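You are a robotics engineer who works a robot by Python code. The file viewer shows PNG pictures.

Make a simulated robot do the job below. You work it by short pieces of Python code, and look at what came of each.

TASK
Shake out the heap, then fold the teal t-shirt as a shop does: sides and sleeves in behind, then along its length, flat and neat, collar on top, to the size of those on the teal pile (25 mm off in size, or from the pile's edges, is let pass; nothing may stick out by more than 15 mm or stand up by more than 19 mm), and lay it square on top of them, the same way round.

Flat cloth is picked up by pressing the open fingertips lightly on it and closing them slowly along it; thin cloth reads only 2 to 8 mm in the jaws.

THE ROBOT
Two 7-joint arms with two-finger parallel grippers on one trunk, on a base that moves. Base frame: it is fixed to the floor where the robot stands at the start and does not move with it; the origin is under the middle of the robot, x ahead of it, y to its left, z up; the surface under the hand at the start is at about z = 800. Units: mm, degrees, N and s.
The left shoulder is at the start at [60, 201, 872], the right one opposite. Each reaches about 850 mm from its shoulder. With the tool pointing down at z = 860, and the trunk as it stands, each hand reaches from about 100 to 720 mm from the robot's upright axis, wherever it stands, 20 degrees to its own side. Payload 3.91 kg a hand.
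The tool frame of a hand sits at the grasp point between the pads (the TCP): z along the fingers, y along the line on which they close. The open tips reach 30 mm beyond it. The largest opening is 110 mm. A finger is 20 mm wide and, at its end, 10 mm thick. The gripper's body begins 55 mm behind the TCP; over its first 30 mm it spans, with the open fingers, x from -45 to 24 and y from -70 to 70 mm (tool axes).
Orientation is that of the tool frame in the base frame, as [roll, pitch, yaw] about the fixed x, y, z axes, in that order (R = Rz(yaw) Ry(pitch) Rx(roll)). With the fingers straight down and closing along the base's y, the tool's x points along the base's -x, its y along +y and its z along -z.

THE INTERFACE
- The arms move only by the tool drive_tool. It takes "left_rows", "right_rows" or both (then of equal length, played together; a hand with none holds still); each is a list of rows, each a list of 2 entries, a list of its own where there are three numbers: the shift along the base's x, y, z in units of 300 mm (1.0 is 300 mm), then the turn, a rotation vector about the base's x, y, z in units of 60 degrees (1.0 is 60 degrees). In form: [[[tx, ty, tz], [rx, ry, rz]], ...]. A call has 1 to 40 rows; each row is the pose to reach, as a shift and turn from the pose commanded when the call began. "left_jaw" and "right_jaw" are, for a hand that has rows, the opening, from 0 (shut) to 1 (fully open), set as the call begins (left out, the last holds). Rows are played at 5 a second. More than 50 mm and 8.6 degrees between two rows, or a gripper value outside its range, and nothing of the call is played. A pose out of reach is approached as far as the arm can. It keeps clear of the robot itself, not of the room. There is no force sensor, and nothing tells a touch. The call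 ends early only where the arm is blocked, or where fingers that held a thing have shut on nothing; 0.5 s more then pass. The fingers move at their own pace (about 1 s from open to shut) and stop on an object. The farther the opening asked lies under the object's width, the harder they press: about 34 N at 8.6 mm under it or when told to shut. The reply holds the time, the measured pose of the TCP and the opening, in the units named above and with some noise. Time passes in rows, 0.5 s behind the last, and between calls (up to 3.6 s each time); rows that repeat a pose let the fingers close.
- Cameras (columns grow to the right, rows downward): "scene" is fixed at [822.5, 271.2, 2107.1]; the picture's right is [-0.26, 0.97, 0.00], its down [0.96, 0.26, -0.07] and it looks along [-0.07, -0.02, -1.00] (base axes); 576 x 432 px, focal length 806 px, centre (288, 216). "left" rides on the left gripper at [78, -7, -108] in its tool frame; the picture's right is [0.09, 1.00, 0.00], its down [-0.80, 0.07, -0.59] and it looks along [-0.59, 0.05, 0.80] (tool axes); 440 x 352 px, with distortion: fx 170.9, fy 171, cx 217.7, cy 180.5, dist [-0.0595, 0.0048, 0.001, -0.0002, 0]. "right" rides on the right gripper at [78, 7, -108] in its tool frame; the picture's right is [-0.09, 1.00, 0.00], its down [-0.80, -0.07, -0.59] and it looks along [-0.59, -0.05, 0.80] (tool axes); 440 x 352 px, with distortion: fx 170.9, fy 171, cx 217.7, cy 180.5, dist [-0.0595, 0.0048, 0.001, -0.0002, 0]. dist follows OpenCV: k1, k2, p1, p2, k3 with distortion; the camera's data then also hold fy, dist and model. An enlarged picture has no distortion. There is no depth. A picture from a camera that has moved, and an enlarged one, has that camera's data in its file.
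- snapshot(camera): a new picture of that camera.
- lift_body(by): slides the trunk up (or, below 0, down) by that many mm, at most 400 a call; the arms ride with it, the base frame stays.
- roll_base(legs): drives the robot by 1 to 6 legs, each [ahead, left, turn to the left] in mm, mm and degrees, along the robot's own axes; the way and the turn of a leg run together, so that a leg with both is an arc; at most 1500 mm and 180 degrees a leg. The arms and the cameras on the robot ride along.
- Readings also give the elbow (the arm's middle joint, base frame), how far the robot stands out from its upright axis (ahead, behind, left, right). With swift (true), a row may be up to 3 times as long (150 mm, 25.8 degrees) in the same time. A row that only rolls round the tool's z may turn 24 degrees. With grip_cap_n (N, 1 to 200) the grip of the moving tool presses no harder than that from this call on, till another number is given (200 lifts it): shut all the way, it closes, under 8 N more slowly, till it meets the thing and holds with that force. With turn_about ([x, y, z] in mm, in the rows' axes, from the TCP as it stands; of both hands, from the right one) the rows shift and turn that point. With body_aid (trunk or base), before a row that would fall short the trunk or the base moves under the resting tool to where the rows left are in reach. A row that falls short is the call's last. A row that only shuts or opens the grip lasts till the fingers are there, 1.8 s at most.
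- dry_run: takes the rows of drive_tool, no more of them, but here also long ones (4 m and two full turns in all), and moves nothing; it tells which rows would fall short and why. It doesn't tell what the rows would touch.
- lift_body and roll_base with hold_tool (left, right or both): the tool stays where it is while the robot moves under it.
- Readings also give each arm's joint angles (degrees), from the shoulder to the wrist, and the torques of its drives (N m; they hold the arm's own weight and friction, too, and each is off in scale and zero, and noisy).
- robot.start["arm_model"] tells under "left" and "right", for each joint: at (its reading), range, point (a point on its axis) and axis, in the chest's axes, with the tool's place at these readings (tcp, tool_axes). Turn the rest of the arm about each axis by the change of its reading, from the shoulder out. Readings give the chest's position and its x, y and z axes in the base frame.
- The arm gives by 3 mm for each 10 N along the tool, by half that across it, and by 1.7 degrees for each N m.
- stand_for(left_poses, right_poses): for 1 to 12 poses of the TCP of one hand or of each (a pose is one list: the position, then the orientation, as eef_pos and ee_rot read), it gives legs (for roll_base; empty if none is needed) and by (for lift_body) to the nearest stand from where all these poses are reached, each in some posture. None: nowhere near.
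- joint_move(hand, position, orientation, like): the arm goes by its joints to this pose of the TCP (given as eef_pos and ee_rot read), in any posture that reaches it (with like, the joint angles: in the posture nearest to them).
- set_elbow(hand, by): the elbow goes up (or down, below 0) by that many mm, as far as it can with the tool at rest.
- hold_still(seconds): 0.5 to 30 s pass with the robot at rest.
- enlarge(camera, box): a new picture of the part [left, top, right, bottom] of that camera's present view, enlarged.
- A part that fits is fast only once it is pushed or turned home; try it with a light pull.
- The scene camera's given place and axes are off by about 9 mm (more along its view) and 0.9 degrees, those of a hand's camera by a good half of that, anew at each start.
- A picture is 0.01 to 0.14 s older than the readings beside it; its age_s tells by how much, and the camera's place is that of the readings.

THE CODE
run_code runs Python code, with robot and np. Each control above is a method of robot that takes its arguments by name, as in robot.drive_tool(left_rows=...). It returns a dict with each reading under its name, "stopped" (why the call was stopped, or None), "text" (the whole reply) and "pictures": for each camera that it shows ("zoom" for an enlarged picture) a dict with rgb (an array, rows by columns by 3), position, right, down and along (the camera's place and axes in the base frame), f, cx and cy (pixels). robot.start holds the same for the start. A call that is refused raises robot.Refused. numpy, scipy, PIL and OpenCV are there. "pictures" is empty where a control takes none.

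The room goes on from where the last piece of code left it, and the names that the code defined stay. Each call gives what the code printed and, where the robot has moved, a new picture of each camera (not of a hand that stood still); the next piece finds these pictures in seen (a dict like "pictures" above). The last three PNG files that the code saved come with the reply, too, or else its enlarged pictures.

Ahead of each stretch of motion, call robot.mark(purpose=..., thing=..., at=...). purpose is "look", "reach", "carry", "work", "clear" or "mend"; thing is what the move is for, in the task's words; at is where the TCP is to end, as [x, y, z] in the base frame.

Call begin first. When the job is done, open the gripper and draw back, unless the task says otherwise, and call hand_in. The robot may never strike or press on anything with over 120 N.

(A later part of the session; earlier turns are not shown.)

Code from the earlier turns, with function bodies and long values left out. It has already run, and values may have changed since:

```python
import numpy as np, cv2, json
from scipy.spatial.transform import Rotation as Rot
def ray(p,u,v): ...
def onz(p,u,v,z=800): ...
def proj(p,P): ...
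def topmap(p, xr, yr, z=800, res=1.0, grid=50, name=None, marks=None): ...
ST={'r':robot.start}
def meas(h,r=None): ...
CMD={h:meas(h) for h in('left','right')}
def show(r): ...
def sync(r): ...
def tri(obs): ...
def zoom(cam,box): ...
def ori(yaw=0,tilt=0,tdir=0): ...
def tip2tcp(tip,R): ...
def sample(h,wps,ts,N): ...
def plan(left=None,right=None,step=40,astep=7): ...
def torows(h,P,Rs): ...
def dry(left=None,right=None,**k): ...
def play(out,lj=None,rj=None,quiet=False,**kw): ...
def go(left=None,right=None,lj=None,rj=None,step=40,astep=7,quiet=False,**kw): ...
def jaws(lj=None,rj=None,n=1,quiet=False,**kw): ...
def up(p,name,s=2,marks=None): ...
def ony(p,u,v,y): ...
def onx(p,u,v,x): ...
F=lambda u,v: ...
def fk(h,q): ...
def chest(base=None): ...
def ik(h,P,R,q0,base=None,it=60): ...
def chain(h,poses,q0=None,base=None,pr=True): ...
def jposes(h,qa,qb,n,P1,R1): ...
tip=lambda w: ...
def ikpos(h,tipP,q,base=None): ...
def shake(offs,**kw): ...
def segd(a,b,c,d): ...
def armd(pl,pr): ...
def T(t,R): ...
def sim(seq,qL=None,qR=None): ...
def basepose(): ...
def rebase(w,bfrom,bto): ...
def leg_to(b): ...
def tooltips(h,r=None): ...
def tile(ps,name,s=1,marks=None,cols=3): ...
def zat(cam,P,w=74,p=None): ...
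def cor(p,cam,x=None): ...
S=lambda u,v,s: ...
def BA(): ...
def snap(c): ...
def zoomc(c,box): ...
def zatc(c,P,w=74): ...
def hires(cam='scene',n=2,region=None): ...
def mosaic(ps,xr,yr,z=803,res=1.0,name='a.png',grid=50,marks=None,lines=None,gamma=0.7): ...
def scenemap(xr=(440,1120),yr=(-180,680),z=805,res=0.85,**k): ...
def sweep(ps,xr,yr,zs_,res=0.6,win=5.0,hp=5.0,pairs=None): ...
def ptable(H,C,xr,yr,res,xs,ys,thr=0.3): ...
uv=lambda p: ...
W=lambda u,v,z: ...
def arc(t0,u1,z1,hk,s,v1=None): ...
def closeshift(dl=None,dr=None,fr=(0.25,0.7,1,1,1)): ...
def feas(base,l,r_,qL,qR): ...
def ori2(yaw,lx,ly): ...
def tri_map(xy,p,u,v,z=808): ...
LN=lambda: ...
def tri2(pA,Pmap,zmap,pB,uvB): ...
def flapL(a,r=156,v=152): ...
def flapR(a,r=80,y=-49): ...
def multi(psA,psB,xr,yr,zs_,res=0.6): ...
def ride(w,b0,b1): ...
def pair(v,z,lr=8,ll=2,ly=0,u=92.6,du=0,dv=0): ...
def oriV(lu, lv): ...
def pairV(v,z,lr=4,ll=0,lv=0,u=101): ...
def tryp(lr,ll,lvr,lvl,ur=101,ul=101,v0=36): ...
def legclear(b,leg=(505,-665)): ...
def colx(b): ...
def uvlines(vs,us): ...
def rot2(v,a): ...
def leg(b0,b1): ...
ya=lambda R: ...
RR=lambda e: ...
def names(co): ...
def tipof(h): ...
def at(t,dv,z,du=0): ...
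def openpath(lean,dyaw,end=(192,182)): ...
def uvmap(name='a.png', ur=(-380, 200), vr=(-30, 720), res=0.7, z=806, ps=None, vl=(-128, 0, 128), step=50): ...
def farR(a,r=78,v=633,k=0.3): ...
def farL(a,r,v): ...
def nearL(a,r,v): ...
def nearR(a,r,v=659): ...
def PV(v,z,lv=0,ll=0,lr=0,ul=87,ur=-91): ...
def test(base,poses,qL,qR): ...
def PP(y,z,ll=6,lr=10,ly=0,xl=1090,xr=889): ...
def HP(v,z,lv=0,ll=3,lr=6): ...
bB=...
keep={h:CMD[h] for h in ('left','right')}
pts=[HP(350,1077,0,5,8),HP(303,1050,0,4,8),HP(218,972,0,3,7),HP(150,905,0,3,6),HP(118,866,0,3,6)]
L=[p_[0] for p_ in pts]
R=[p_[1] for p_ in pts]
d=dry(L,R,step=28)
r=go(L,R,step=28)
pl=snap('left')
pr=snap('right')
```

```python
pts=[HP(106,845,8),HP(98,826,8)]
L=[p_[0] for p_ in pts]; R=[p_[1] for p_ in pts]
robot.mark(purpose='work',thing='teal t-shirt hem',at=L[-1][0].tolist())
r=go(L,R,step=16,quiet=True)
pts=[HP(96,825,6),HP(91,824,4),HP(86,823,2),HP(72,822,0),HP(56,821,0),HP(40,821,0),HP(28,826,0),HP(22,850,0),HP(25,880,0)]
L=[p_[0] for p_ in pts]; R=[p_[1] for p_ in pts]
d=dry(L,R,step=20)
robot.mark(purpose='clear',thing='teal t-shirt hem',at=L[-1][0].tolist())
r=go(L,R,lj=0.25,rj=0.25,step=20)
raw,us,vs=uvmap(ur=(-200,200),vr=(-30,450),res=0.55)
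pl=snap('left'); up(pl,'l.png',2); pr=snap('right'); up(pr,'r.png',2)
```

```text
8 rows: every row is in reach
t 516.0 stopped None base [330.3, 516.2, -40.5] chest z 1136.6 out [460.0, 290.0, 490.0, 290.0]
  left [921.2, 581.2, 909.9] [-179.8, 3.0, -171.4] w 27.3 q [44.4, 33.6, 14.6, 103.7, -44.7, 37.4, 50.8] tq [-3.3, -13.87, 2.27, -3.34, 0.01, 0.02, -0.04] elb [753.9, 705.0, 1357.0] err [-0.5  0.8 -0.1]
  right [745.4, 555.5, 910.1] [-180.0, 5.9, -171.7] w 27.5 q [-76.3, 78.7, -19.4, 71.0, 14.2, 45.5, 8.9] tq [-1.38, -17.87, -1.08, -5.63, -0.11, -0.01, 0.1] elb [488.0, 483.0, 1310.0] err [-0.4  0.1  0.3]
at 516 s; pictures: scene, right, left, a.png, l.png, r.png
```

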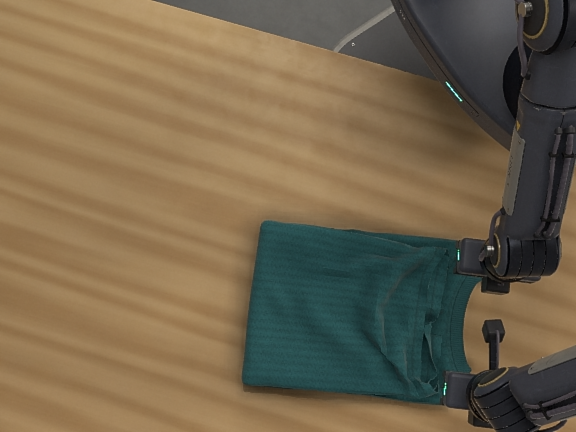

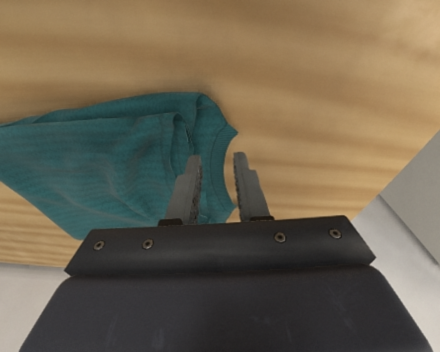

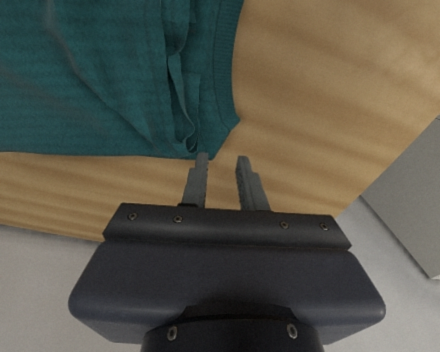

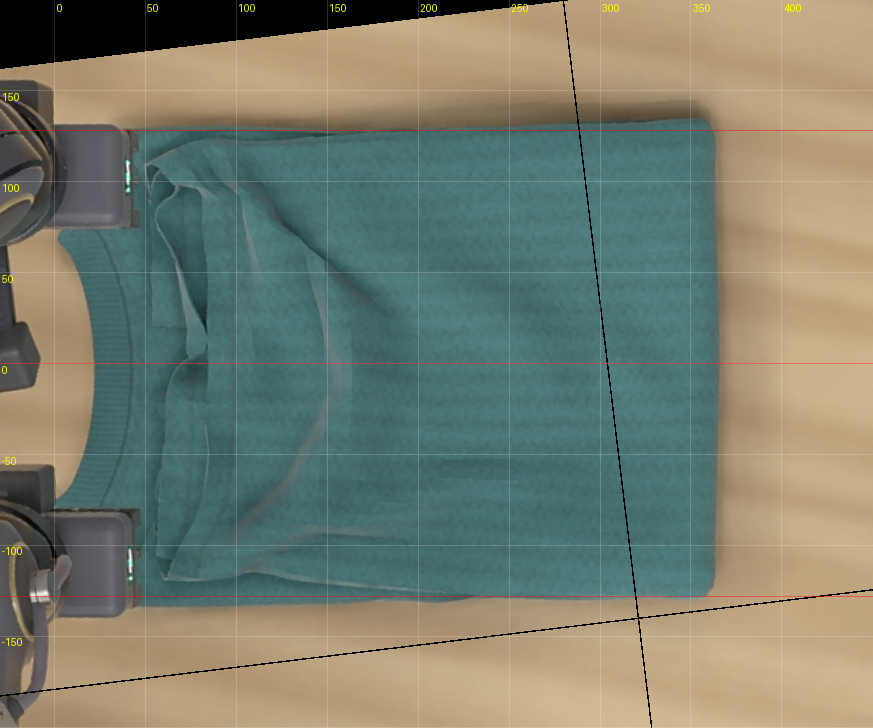

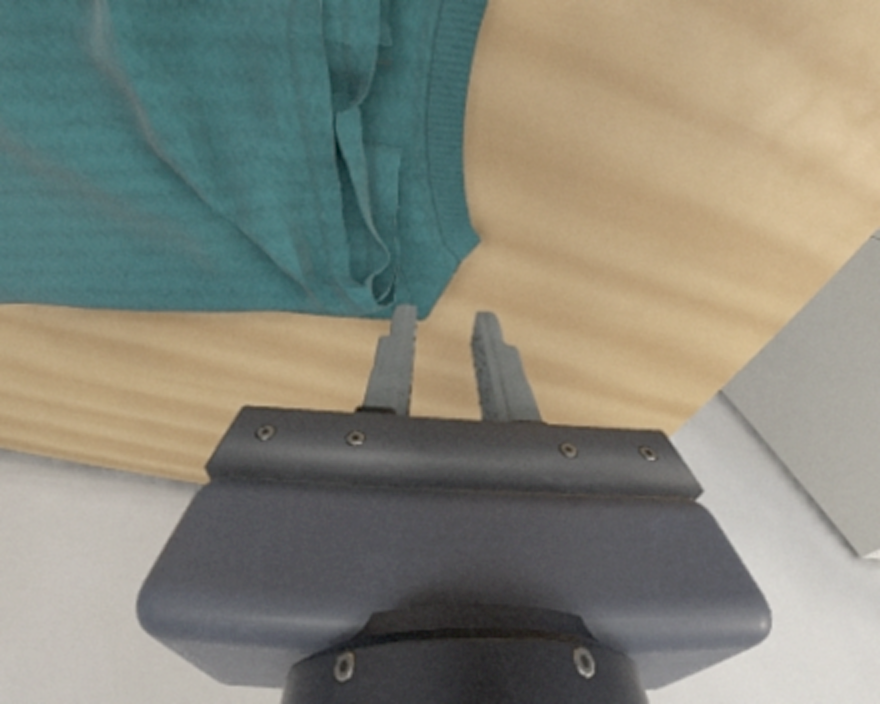

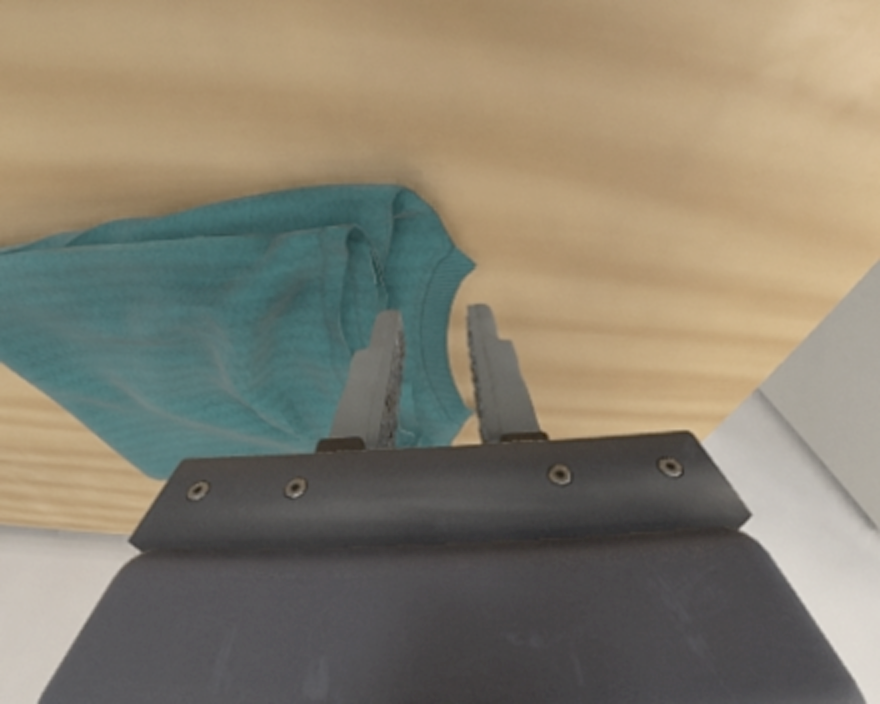

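```python
def htab(ps,us_,vs_,zs_=np.arange(798,850,1.0),res=0.6,thr=0.3):
    cs=np.array([W(u_,v_,0)[:2] for u_ in (min(us_),max(us_)) for v_ in (min(vs_),max(vs_))])
    xr=(float(np.floor(cs[:,0].min()-12)),float(np.ceil(cs[:,0].max()+12))); yr=(float(np.floor(cs[:,1].min()-12)),float(np.ceil(cs[:,1].max()+12)))
    H,C=sweep(ps,xr,yr,zs_,res=res)
    print('u\\v '+' '.join('%4d'%v_ for v_ in vs_))
    for u_ in us_:
        row=[]
        for v_ in vs_:
            P_=W(u_,v_,0); i=int((xr[1]-P_[0])/res); j=int((yr[1]-P_[1])/res)
            h=H[i-3:i+4,j-3:j+4]; c_=C[i-3:i+4,j-3:j+4]
            row.append('%4d'%np.median(h) if np.median(c_)>thr else '   .')
        print('%4d '%u_+' '.join(row))
sc=zatc('scene',W(0,170,820),w=230)
zl=zatc('left',W(30,130,820),w=210)
zr=zatc('right',W(-50,130,820),w=190)
htab([sc,zl],np.arange(120,-30,-15),np.arange(40,260,15))
htab([sc,zr],np.arange(0,-135,-15),np.arange(40,260,15))
up(sc,'s.png',1.6)
```

```text
u\v   40   55   70   85  100  115  130  145  160  175  190  205  220  235  250
 120    .    .  810  798  845  849  849  848  848  800  798  798  829  829  798
 105    .    .  833  832  831  829  828  827  827  827  827  826  828  828  826
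  90  838  812  817  819  835  835  832  825  826  827  825  824  822  816  818
  75  805  810  817  818  836  836  835  832  832  829  829  824  822  826  820
  60  809  811  826  818  817  837  834  832  830  828  832  832  825  826  823
  45  807  814  821  817  817  838  831  831  834  827  838  833  835  828  822
  30  805  810  815  821  821  831    .  829  836  830  826  840  844    .    .
  15  804  809  815  820  823  825  822  827  798  844  825  832  807  800  804
   0  803  808  816  820  824  825  817  828  841  845  826  819  807  798  798
 -15  803  810  822  824  825  815  798  801  798  798  827  822  801  798    .
u\v   40   55   70   85  100  115  130  145  160  175  190  205  220  235  250
   0  802    .    .    .  825  825  819  805  843  841  833  822  839  798  814
 -15  802  798    .  805  826  825  820  841  843  817  805  814  813  829  815
 -30  802  800  798  819  824  846  820  821  842  800  827  828  830  829  826
 -45  803  847  806  839  820  819  820  844  844  799  841  843  830  828  847
 -60  805  808  821  841  817  818  823  846  812  844  805  820  824  803  832
 -75  810  810  819  817  817  820  844  845  827  807  846  836  810  805  805
 -90    .    .  818  820  838  842  843  836  847  808  843  826  825  804    .
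-105  839  838  823  827  834  838  831  848  847  829  829  826  806  805    .
-120  823  822  830  829  829  821  823  825  828  830  830  829  799  798    .
at 516 s; pictures: s.png
```

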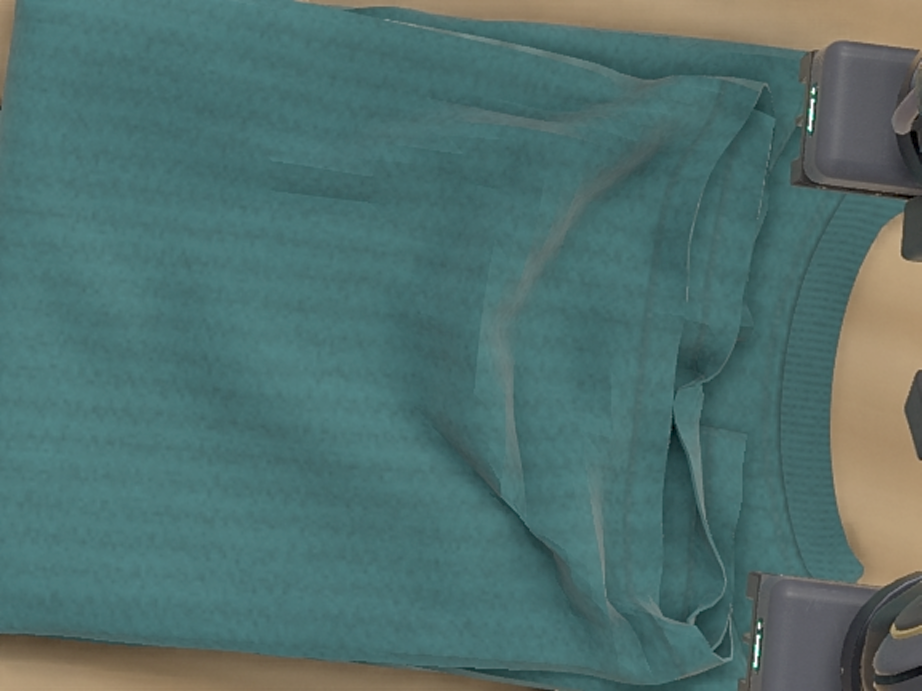

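```python
bnow=tuple(basepose()); qa=np.array(ST['r']['left_joint angles']); qb=np.array(ST['r']['right_joint angles'])
Rl=oriV(0,0); Rr_=oriV(6,0)
Lp=[T(W(60,120,885),Rl),T(W(15,215,870),Rl),T(W(0,235,845),Rl),T(W(0,222,829),Rl),T(W(0,185,828),Rl),T(W(0,145,826),Rl),T(W(0,105,824),Rl),T(W(0,62,823),Rl),T(W(0,42,826),Rl),T(W(20,35,860),Rl),T(W(60,45,885),Rl)]
Rp=[T(W(-130,110,885),Rr_),T(W(-175,200,885),Rr_),T(W(-190,225,885),Rr_),T(W(-190,222,885),Rr_),T(W(-190,190,885),Rr_),T(W(-190,155,885),Rr_),T(W(-190,120,885),Rr_),T(W(-190,85,885),Rr_),T(W(-190,70,885),Rr_),T(W(-175,62,885),Rr_),T(W(-140,55,885),Rr_)]
print(test(bnow,list(zip(Lp,Rp)),qa,qb)[:4])
d=dry(Lp,Rp,step=28)
```

```text
(0, 161, 91, 87)
19 rows: every row is in reach
at 516 s; pictures: scene
```

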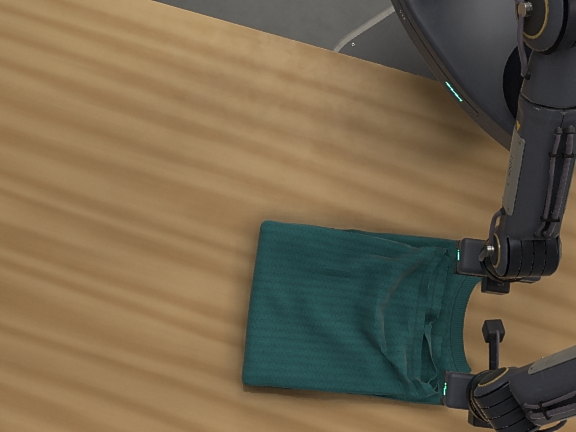

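```python
best=None
for (u_,v_) in [(-190,60),(-200,100),(-200,140),(-210,170)]:
    Rq=[T(W(-88+(u_+88)*0.55,25+(v_-25)*0.55,885),Rr_)]+[T(W(u_,v_,885),Rr_)]*8+[T(W(u_+20,v_*0.7+18,885),Rr_),T(W(-140,55,885),Rr_)]
    e=test(bnow,list(zip(Lp,Rq)),qa,qb)[:4]; print(u_,v_,e)
    if best is None and e[0]==0 and e[1]>=135: best=Rq
if best is None: best=Rp
d=dry(Lp,best,step=28)
if 'every row' in d['text']:
    robot.mark(purpose='work',thing='teal t-shirt pleat',at=Lp[-1][0].tolist())
    r=go(Lp,best,step=28)
    raw,us,vs=uvmap(ur=(-200,200),vr=(-30,450),res=0.55)
    pl=snap('left'); up(pl,'l.png',2); pr=snap('right'); up(pr,'r.png',2)
```

```text
-190 60 (0, 119, 91, 87)
-200 100 (0, 155, 91, 87)
-200 140 (0, 165, 91, 87)
-210 170 (0, 163, 91, 87)
20 rows: every row is in reach
t 520.4 stopped None base [330.3, 516.2, -40.5] chest z 1136.4 out [460.0, 290.0, 490.0, 290.0]
  left [897.3, 556.9, 914.7] [179.8, 0.0, -171.5] w 27.3 q [41.9, 33.2, 16.1, 105.9, -43.5, 40.1, 53.9] tq [-3.62, -14.21, 2.38, -2.8, 0.03, -0.03, 0.01] elb [753.0, 698.0, 1360.0] err [-1.1  0.2 -0.3]
  right [699.3, 517.8, 915.4] [-179.9, 5.8, -171.7] w 27.5 q [-76.0, 70.6, -18.3, 87.1, 12.9, 37.2, 6.6] tq [-1.9, -16.48, -0.47, -4.58, 0.03, -0.18, 0.03] elb [469.0, 463.0, 1348.0] err [0.4 0.6 0.6]
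at 520 s; pictures: scene, right, left, a.png, l.png, r.png
```

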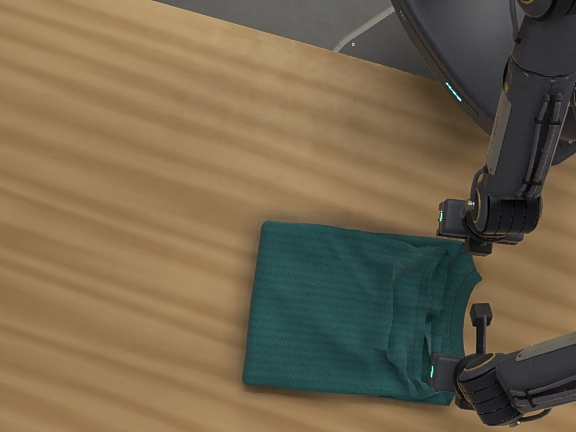

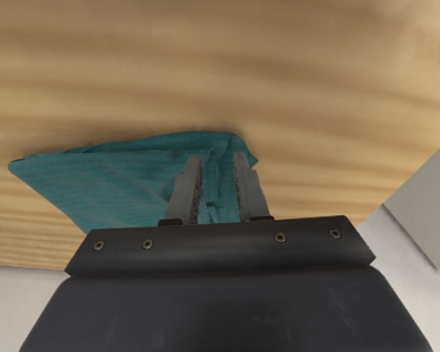

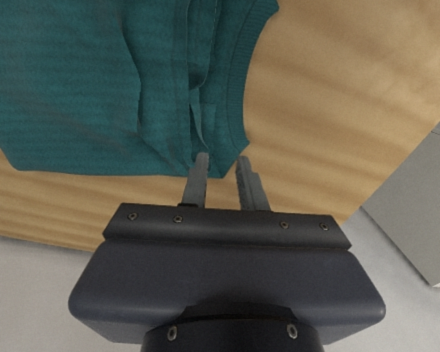

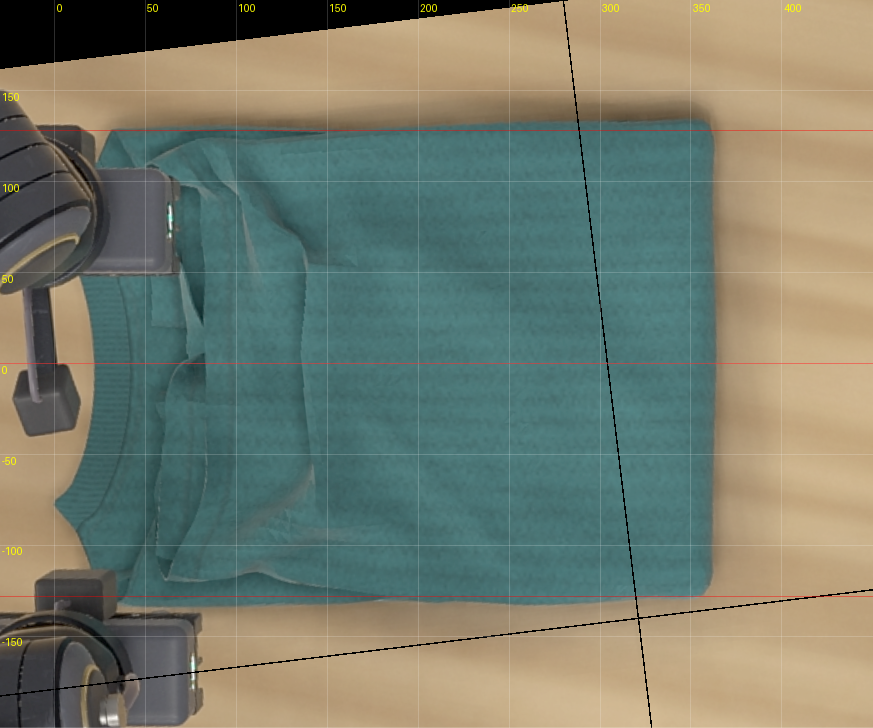

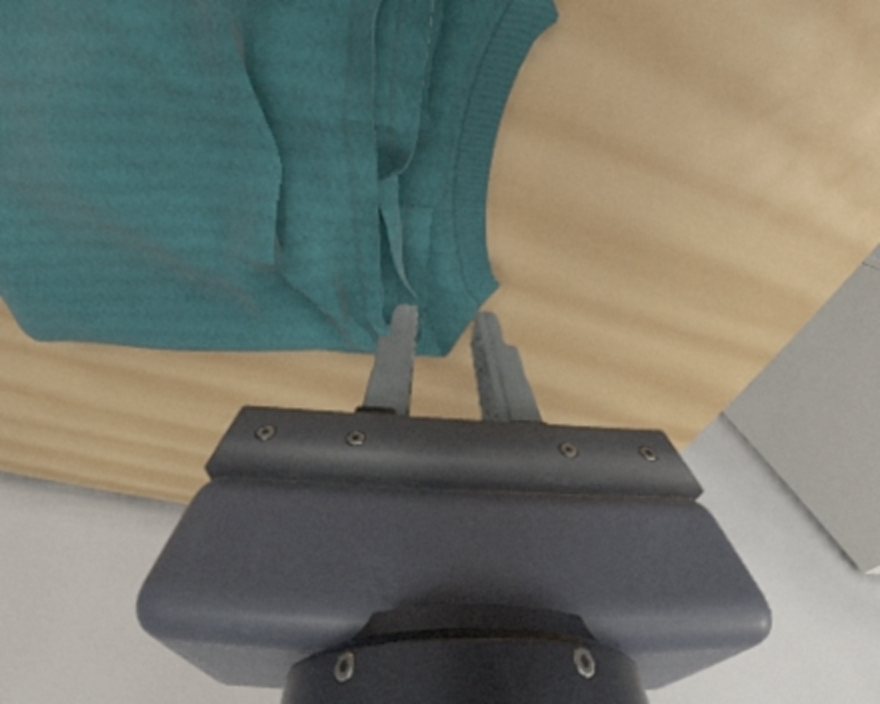

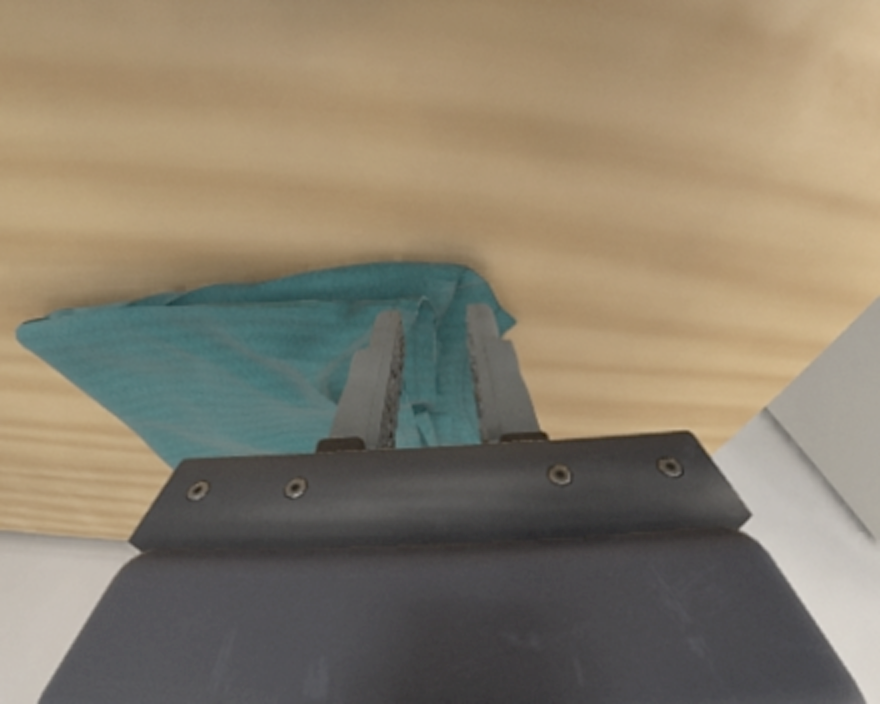

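```python
sc=zatc('scene',W(-10,110,822),w=130)
zl=zatc('left',W(-5,105,822),w=150)
zr=zatc('right',W(-40,110,822),w=130)
up(sc,'s.png',1.5); up(zl,'l.png',2); up(zr,'r.png',2)
htab([sc,zl],np.arange(50,-70,-10),np.arange(50,190,10))
```

```text
u\v   50   60   70   80   90  100  110  120  130  140  150  160  170  180
  50  811  817  821  820  818  818  822  830  832  834    .  834  832  828
  40  811  817  820  824  819  820  823  830  832  834  835  833  830  822
  30  811  815  817  822  822  822  827  829  830  833  832  825  823  821
  20  811  812  816  820  823  823  826  827  829  830  832  824  822  820
  10  809  811  816  818  823  824  824  822  824  825  832  822  821  820
   0  809  816  819  821  823  824  824  821  823  823  823  837  820  820
 -10  808  822  823  823  823  824  824  821  823  825  825  825  823    .
 -20  810  822  824  824  826  826  826  822  829  828  829  828  826  805
 -30  810  822  823  822  821  824  824  820  830  831  832  829  804  798
 -40  813  819  820  821  816  821  819  801  818  833  833  819  818  818
 -50  813  815  821  847    .  818  815  800  816  833    .    .    .    .
 -60  820  812  818    .    .  798  798  798    .    .    .    .    .    .
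at 520 s; pictures: s.png, l.png, r.png
```

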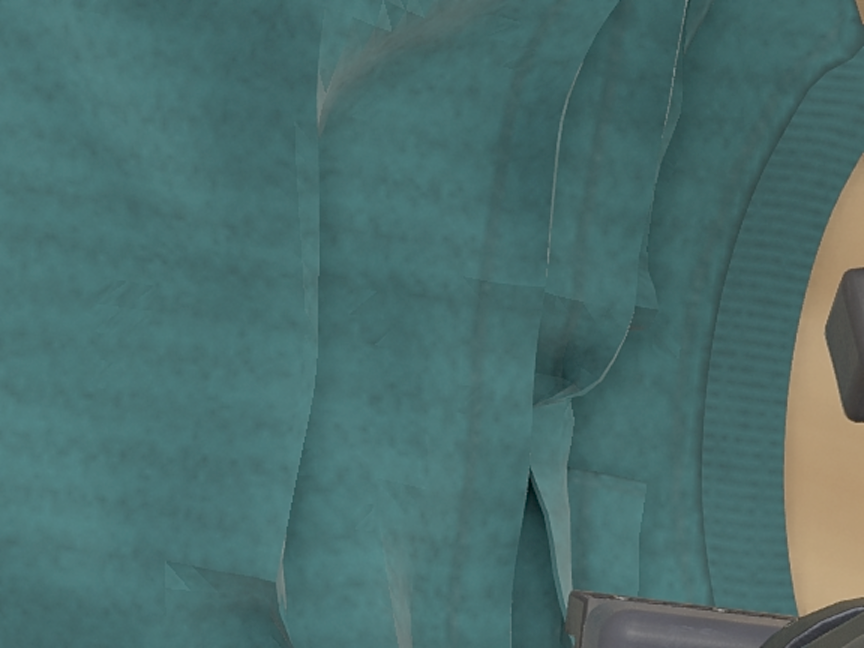

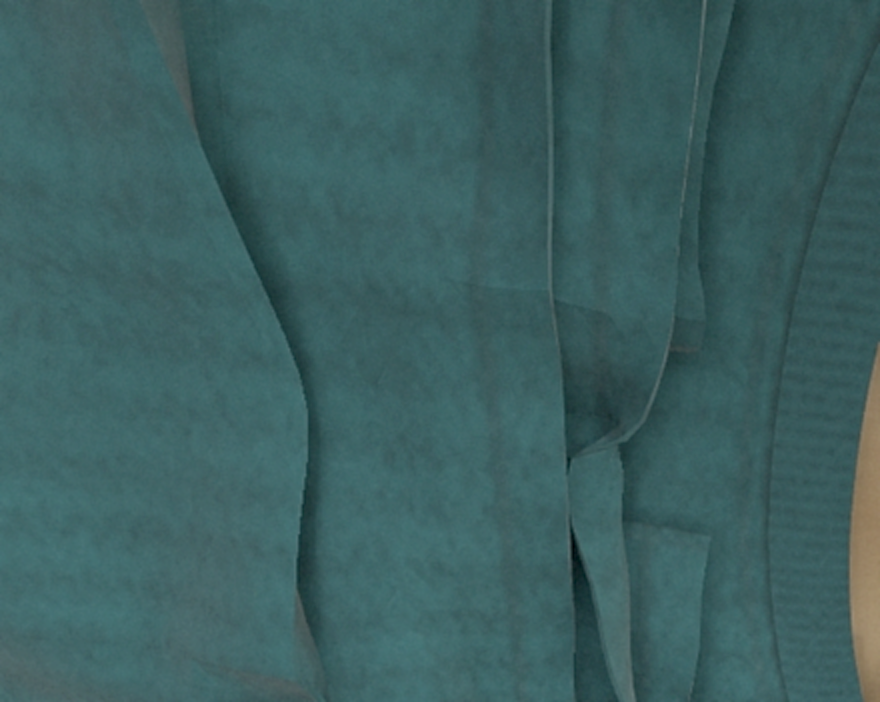

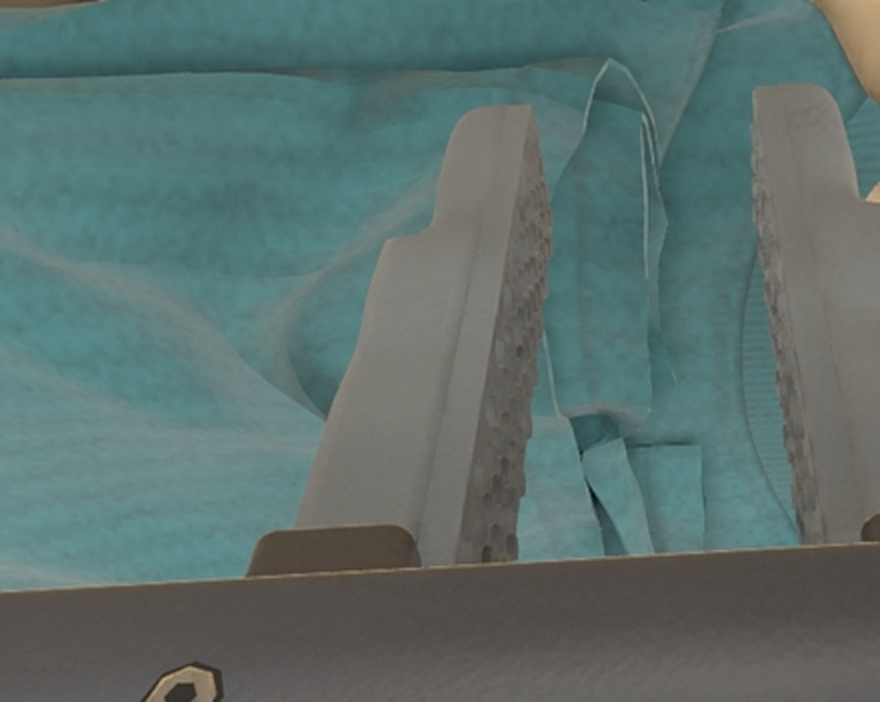

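```python
UL,UR=97,-101
def PP2(v,z,lv,ll=3,lr=6): return T(W(UL,v,z),oriV(ll,lv)),T(W(UR,v,z),oriV(lr,lv))
l_,r_2=PP2(58,848,7)
print(test(tuple(basepose()),[PP2(58,848,7),PP2(58,804,7),PP2(86,805,15)],np.array(ST['r']['left_joint angles']),np.array(ST['r']['right_joint angles']))[:4])
d=dry([l_,PP2(58,804,7)[0],PP2(86,805,15)[0]],[r_2,PP2(58,804,7)[1],PP2(86,805,15)[1]],step=25)
if 'every row' in d['text']:
    robot.mark(purpose='reach',thing='folded teal t-shirt',at=PP2(58,804,7)[0][0].tolist())
    r=go([l_],[r_2],lj=0.58,rj=0.58,step=22)
    pl=snap('left'); pr=snap('right')
    _=uvmap('l.png',ur=(20,160),vr=(-20,160),res=0.3,ps=[pl],z=812,step=20)
    _=uvmap('r.png',ur=(-170,-30),vr=(-20,160),res=0.3,ps=[pr],z=812,step=20)
```

```text
(0, 136, 97, 71)
6 rows: every row is in reach
t 521.5 stopped None base [330.3, 516.2, -40.5] chest z 1135.7 out [480.0, 290.0, 510.0, 290.0]
  left [934.3, 552.9, 877.6] [-173.1, 2.8, -171.3] w 64.3 q [46.8, 39.8, 17.1, 100.5, -43.3, 31.6, 48.8] tq [-3.62, -15.25, 2.56, -2.47, 0.0, -0.18, 0.0] elb [776.0, 709.0, 1326.0] err [-0.6  0.2 -0.1]
  right [737.1, 523.8, 877.8] [-173.0, 5.9, -171.0] w 63.5 q [-78.9, 81.8, -23.5, 74.5, 12.5, 41.8, 10.2] tq [-1.33, -17.51, -1.91, -4.68, -0.25, -0.05, 0.1] elb [485.0, 501.0, 1294.0] err [-0.3  0.3  0.2]
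at 521 s; pictures: scene, right, left, l.png, r.png
```

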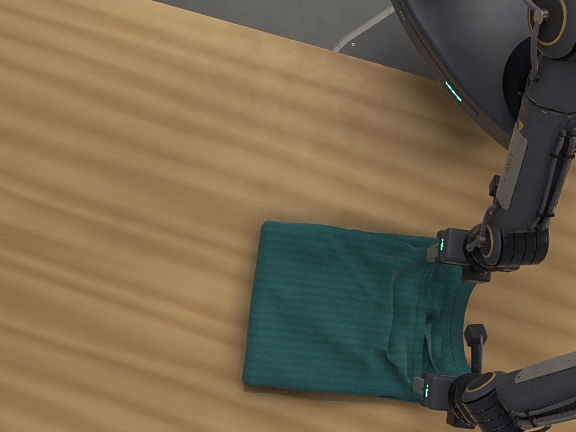

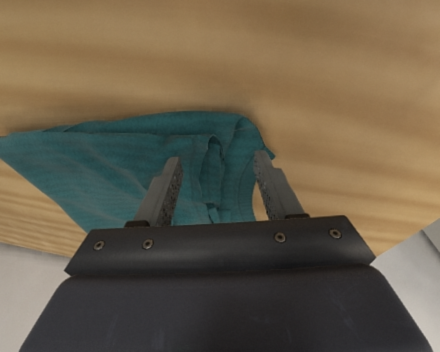

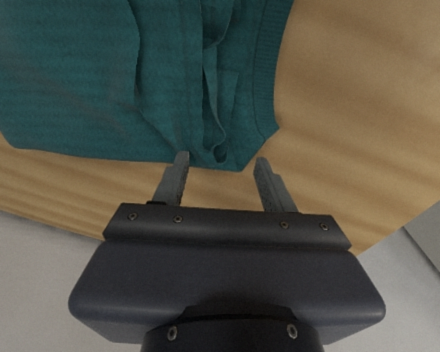

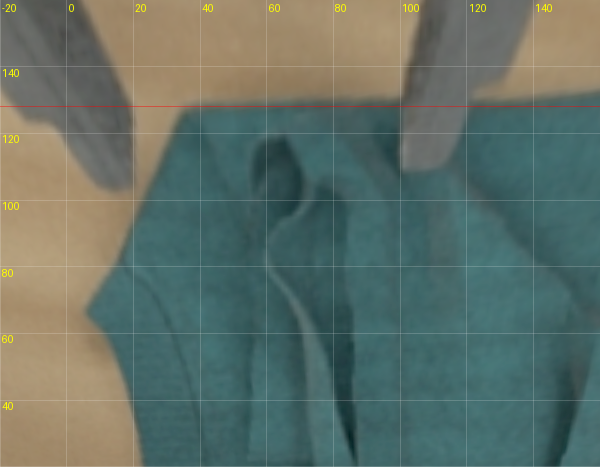

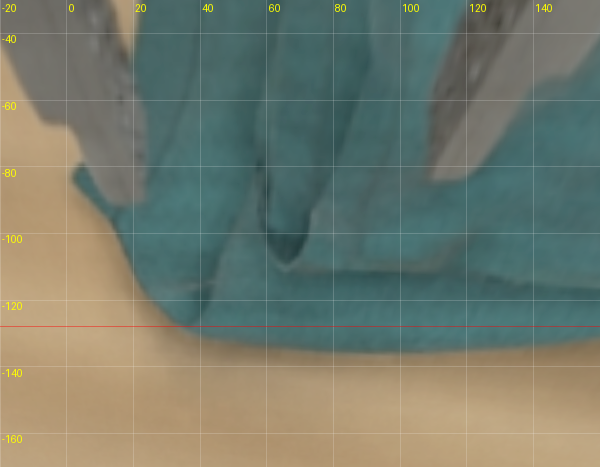

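```python
UL,UR=98,-99
pts=[PP2(61,830,6.3),PP2(61,815,6.3),PP2(61,804.5,6.3)]
r=go([p_[0] for p_ in pts],[p_[1] for p_ in pts],lj=0.65,rj=0.65,step=15)
def rows(pts,lj,rj):
    out={'left':(np.array([p_[0][0] for p_ in pts]),Rot.concatenate([p_[0][1] for p_ in pts])),'right':(np.array([p_[1][0] for p_ in pts]),Rot.concatenate([p_[1][1] for p_ in pts]))}
    return out
tst=plan([pts[-1][0]],[pts[-1][1]]); print(type(tst),{k:[type(a_) for a_ in v_] for k,v_ in tst.items()}, [np.shape(v_[0]) for v_ in tst.values()])
```

```text
t 522.5 stopped None base [330.3, 516.2, -40.5] chest z 1136.0 out [480.0, 290.0, 510.0, 290.0]
  left [935.8, 550.3, 835.9] [-173.7, 3.2, -171.4] w 71.2 q [44.1, 45.8, 12.4, 98.5, -46.6, 26.8, 51.8] tq [-4.02, -13.42, 1.88, -1.58, -0.01, -0.23, -0.02] elb [797.0, 694.0, 1300.0] err [-0.5  0.8  1.6]
  right [740.0, 521.2, 836.7] [-173.7, 5.8, -171.1] w 71.4 q [-76.7, 86.9, -22.1, 72.2, 12.8, 38.4, 9.9] tq [-1.32, -15.93, -0.69, -3.99, -0.04, -0.08, 0.04] elb [502.0, 500.0, 1266.0] err [0.1 0.7 2.5]
<class 'dict'> {'left': [<class 'numpy.ndarray'>, <class 'scipy.spatial.transform._rotation.Rotation'>], 'right': [<class 'numpy.ndarray'>, <class 'scipy.spatial.transform._rotation.Rotation'>]} [(1, 3), (1, 3)]
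at 523 s; pictures: scene, right, left
```

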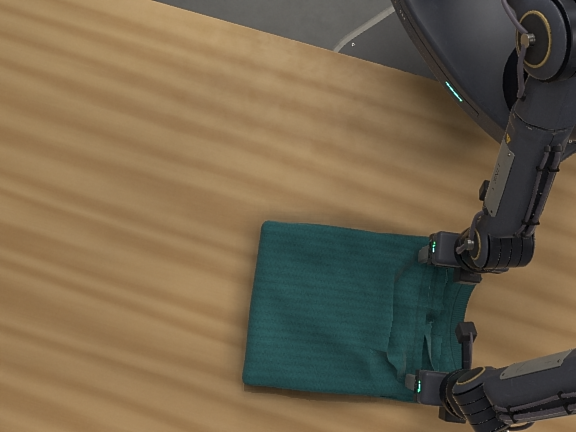

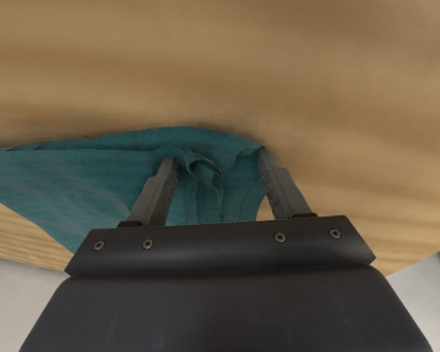

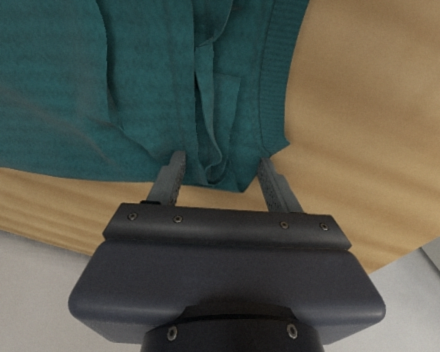

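```python
pts=[PP2(68,804.3,8.2),PP2(76,804.1,10.4),PP2(78.5,804.0,11)]
r=play(rows(pts,None,None),0.33,0.33)
pl=snap('left'); up(pl,'l.png',2); pr=snap('right'); up(pr,'r.png',2)
```

```text
t 524.6 stopped None base [330.3, 516.2, -40.5] chest z 1135.7 out [490.0, 290.0, 520.0, 290.0]
  left [938.0, 535.6, 835.8] [-169.0, 3.0, -171.4] w 36.2 q [47.1, 46.6, 16.1, 98.3, -44.3, 24.7, 48.5] tq [-2.63, -12.73, 2.08, -1.26, 0.14, -0.17, -0.08] elb [798.0, 705.0, 1292.0] err [-0.6  1.   2.4]
  right [742.4, 507.0, 836.2] [-169.4, 6.2, -170.9] w 35.5 q [-78.5, 88.0, -25.0, 72.3, 11.3, 39.0, 11.9] tq [-1.3, -15.1, -1.5, -2.52, -0.2, 0.17, 0.05] elb [497.0, 510.0, 1261.0] err [0.2 1.4 2.9]
at 525 s; pictures: scene, right, left, l.png, r.png
```

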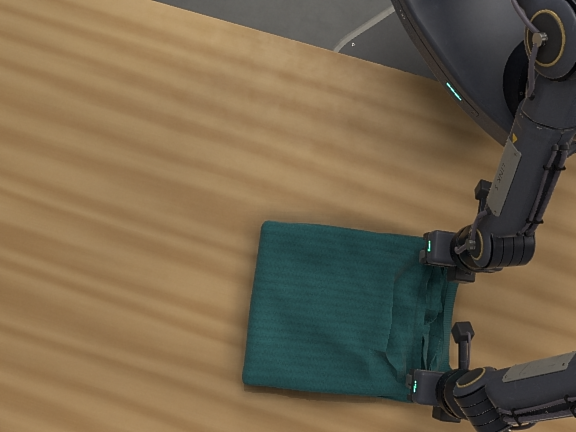

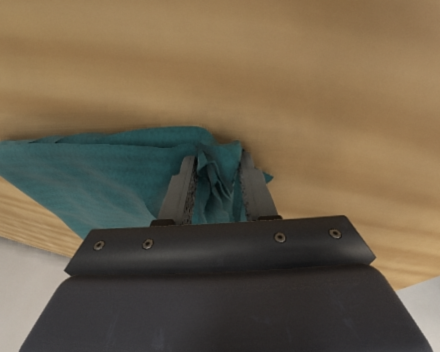

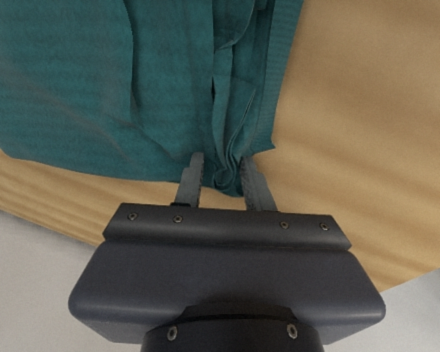

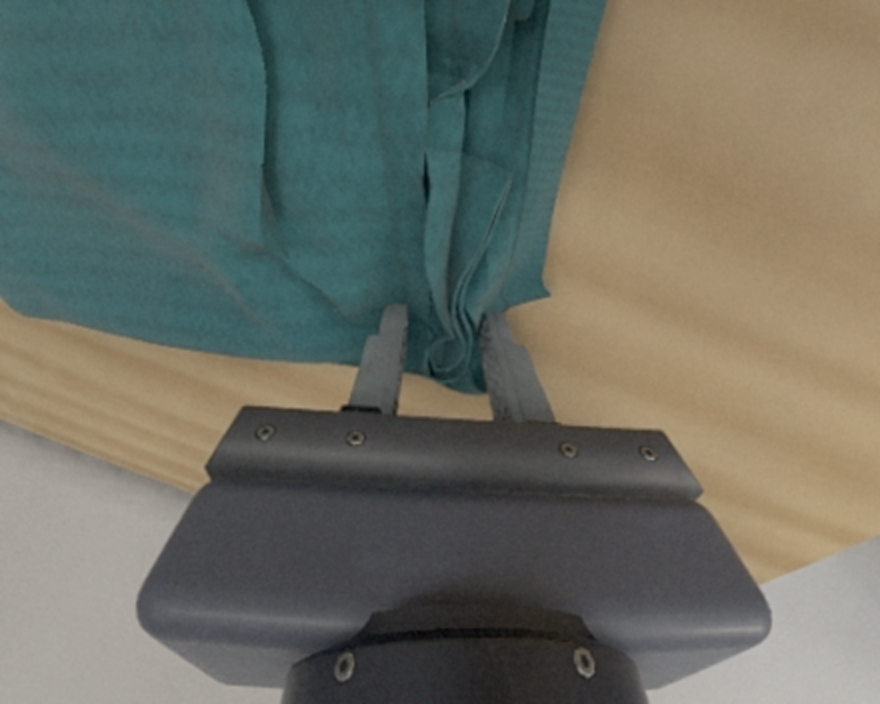

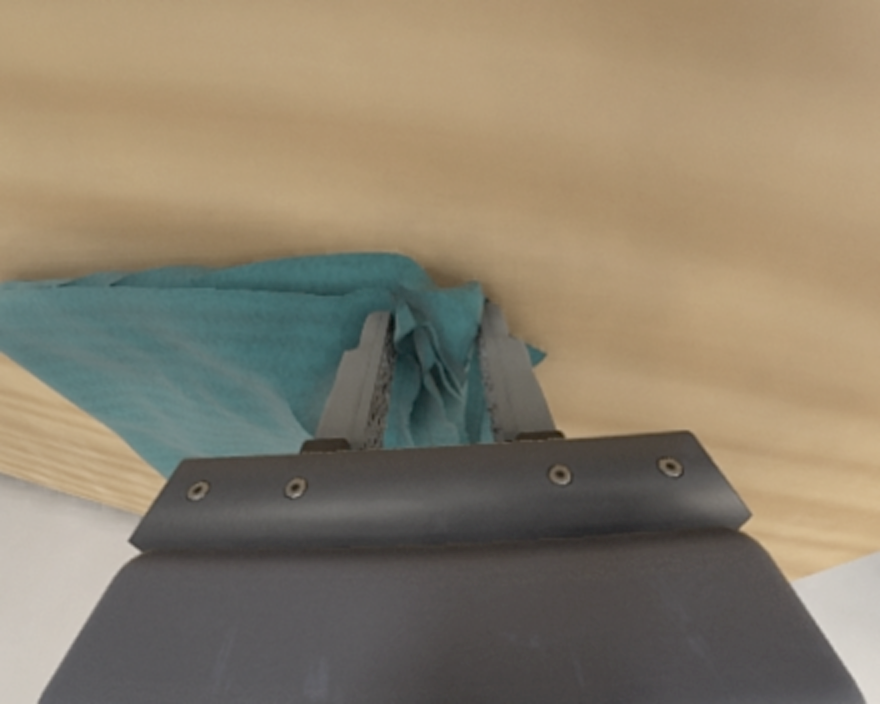

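```python
pts=[PP2(84,804.3,12.5),PP2(90,805,14.5),PP2(91,805.5,15),PP2(91,805.5,15)]
r=play(rows(pts,None,None),0,0)
robot.mark(purpose='carry',thing='folded teal t-shirt',at=PP2(150,1100,0)[0][0].tolist())
pts=[PP2(95,830,11),PP2(104,870,5)]
r=go([p_[0] for p_ in pts],[p_[1] for p_ in pts],step=22)
pl=snap('left'); up(pl,'l.png',2); pr=snap('right'); up(pr,'r.png',2)
```

```text
t 527.1 stopped None base [330.3, 516.2, -40.5] chest z 1135.8 out [500.0, 290.0, 530.0, 290.0]
  left [939.6, 524.2, 837.7] [-164.8, 3.2, -171.2] w 10.1 q [49.8, 47.2, 19.3, 98.5, -42.6, 22.5, 46.0] tq [-2.62, -11.62, 0.95, -0.78, -0.12, 0.2, 0.0] elb [798.0, 716.0, 1287.0] err [-0.5 -0.   3.3]
  right [744.4, 496.2, 837.2] [-164.7, 6.1, -170.7] w 8.7 q [-80.7, 89.6, -27.9, 71.4, 9.8, 40.9, 14.4] tq [-1.26, -14.19, -0.97, -2.7, 0.07, 0.36, 0.04] elb [491.0, 523.0, 1253.0] err [0.7 1.  2.9]
t 528.5 stopped None base [330.3, 516.2, -40.5] chest z 1136.2 out [520.0, 290.0, 490.0, 290.0]
  left [941.9, 506.7, 899.6] [-174.9, 2.8, -171.3] w 8.8 q [38.7, 40.2, 16.6, 97.0, -43.2, 37.5, 54.8] tq [-4.03, -14.9, 2.59, -3.77, -0.09, -0.06, 0.0] elb [780.0, 679.0, 1332.0] err [-0.8  0.4 -0.2]
  right [746.3, 477.3, 899.8] [-174.8, 5.8, -171.2] w 8.2 q [-72.8, 76.7, -22.7, 78.0, 10.6, 41.1, 4.8] tq [-2.59, -16.92, -1.45, -5.19, -0.18, 0.1, 0.08] elb [495.0, 462.0, 1317.0] err [0.  0.  0.1]
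at 529 s; pictures: scene, right, left, l.png, r.png
```

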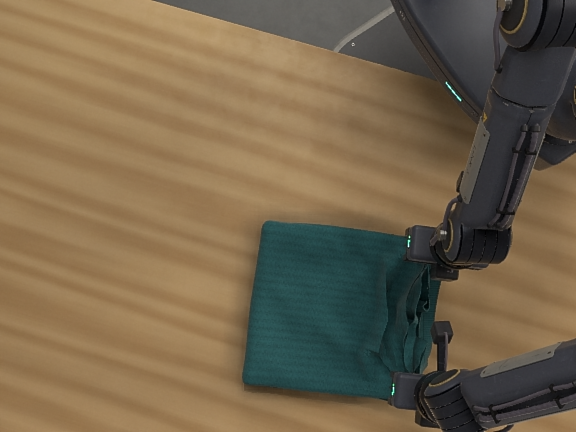

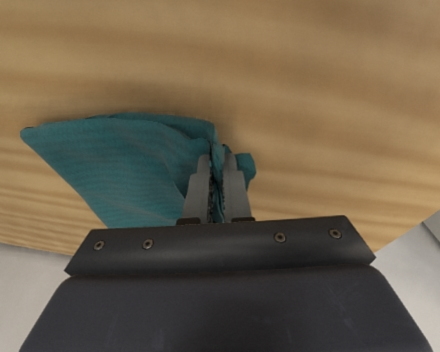

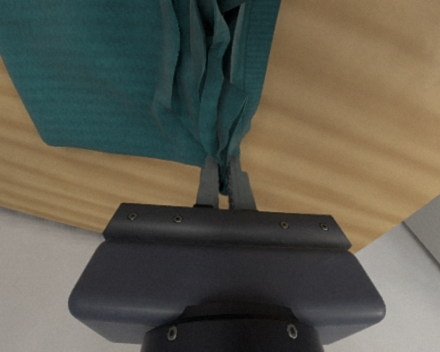

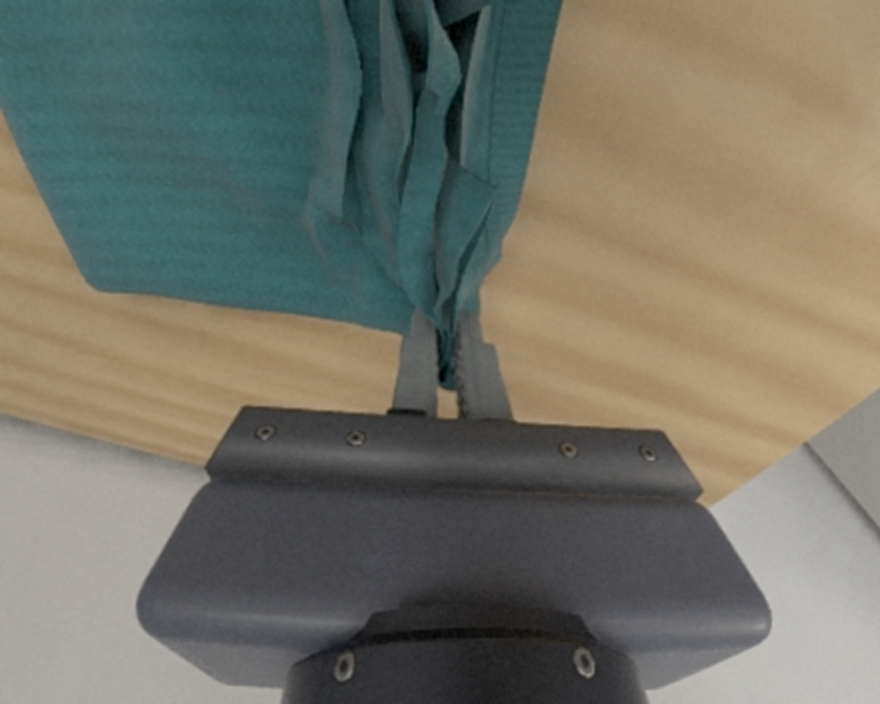

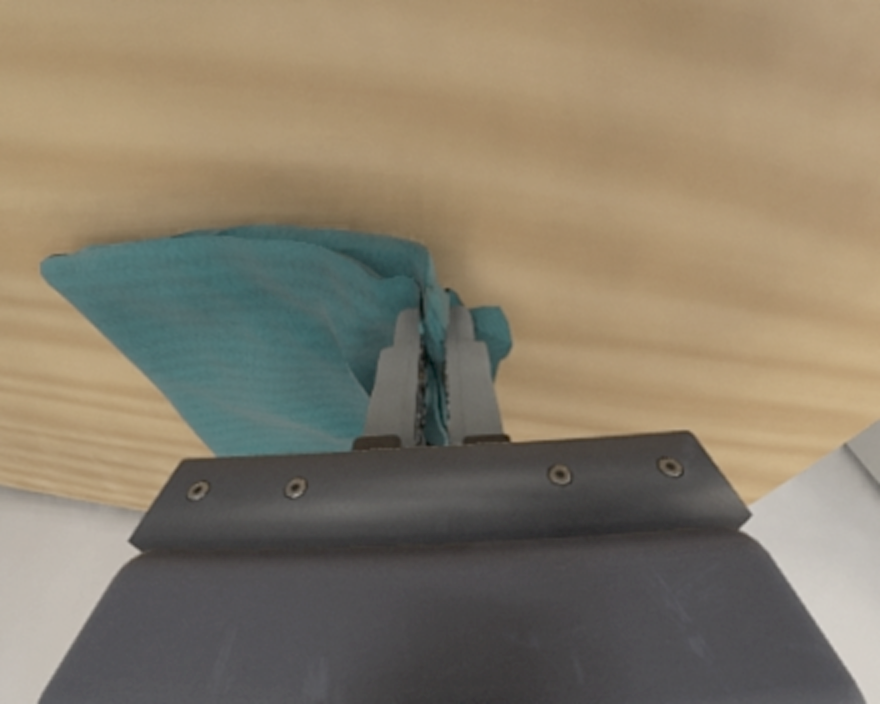

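```python
bnow=tuple(basepose()); qa=np.array(ST['r']['left_joint angles']); qb=np.array(ST['r']['right_joint angles'])
def PH(v,z,du=0,lv=0,ll=3,lr=6): return T(W(UL+du,v,z),oriV(ll,lv)),T(W(UR+du,v,z),oriV(lr,lv))
lift=[PH(135,920),PH(180,990,0,0,4,7),PH(210,1060,0,0,5,8),PH(205,1100,20,0,6,9),PH(170,1103,70,0,8,11),PH(150,1103,103,0,9,12)]
e=test(bnow,lift,qa,qb); print(e[:4]); qa2,qb2=e[4],e[5]
for p_ in lift: print(test(bnow,[p_],qa,qb)[:4])
def PPile(y,z,ll=9,lr=12,ly=0,xc=990): return T(np.array([xc+98.5,y,z*1.]),ori2(0,ll,ly)),T(np.array([xc-98.5,y,z*1.]),ori2(0,lr,ly))
for bP in [(378,-125,-48.9),(378,-160,-48.9),(378,-190,-48.9)]:
    print(bP,round(colx(bP)),[test(bP,[PPile(y_,z_)],qa2,qb2)[:4] for y_,z_ in [(-275,1103),(-345,1092),(-400,1050),(-450,1005)]])
for bP in [(378,-378,-48.9),(380,-365,-47),(382,-355,-45)]:
    print(bP,round(colx(bP)),round(legclear(bP)),[test(bP,[PPile(y_,z_,7,10)],qa2,qb2)[:4] for y_,z_ in [(-420,1030),(-450,1005),(-520,940),(-590,880),(-680,880)]])
```

```text
(0, 130, 56, 40)
(0, 187, 90, 79)
(0, 183, 83, 79)
(0, 178, 74, 75)
(0, 170, 67, 66)
(0, 153, 61, 52)
(0, 140, 56, 40)
(378, -125, -48.9) 425 [(0, 127, 55, 39), (0, 137, 43, 40), (0, 143, 33, 43), (0, 142, 15, 43)]
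(378, -160, -48.9) 425 [(0, 121, 60, 38), (0, 134, 51, 41), (0, 143, 44, 45), (0, 148, 33, 46)]
(378, -190, -48.9) 425 [(0, 114, 64, 36), (0, 130, 56, 41), (0, 141, 51, 46), (0, 149, 43, 48)]
(378, -378, -48.9) 425 78 [(0, 119, 72, 38), (0, 131, 71, 43), (0, 152, 66, 50), (0, 161, 55, 51), (0, 153, 30, 45)]
(380, -365, -47) 424 83 [(0, 123, 70, 43), (0, 134, 69, 47), (0, 152, 63, 54), (0, 160, 51, 54), (0, 148, 19, 48)]
(382, -355, -45) 423 84 [(0, 126, 69, 47), (0, 136, 67, 51), (0, 153, 60, 57), (0, 159, 46, 57), (28, 129, 2, 51)]
at 529 s; pictures: none, as the robot has not moved
```

```python
lift=[PH(135,920),PH(180,990,0,0,4,7),PH(212,1055,0,0,5,8),PH(212,1098,15,0,6,9),PH(190,1104,60,0,8,11),PH(170,1104,100,0,9,12)]
L=[p_[0] for p_ in lift]; R=[p_[1] for p_ in lift]
d=dry(L,R,step=24)
if 'every row' in d['text']:
    robot.mark(purpose='carry',thing='folded teal t-shirt',at=L[-1][0].tolist())
    r=go(L,R,step=24)
    pl=snap('left'); up(pl,'l.png',2); pr=snap('right'); up(pr,'r.png',2)
    sc=zatc('scene',W(100,170,980),w=260); up(sc,'s.png',1.5)
```

```text
15 rows: every row is in reach
t 532.1 stopped None base [330.3, 516.2, -40.5] chest z 1136.0 out [630.0, 290.0, 470.0, 300.0]
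  left [1048.6, 454.2, 1132.9] [179.9, 9.1, -171.6] w 8.8 q [23.4, 37.1, 20.7, 57.3, -39.0, 79.1, 45.3] tq [-5.09, -17.29, 2.38, -5.75, -0.3, -0.3, -0.03] elb [761.0, 632.0, 1362.0] err [ 0.   1.6 -0.7]
  right [853.0, 423.4, 1133.1] [-179.9, 11.6, -171.7] w 8.2 q [-60.8, 67.3, -22.5, 43.3, 7.9, 75.1, -1.9] tq [-3.72, -18.38, -0.2, -7.35, 0.06, -0.15, 0.01] elb [498.0, 382.0, 1352.0] err [ 0.8 -0.2 -0.2]
at 533 s; pictures: scene, right, left, l.png, r.png, s.png
```

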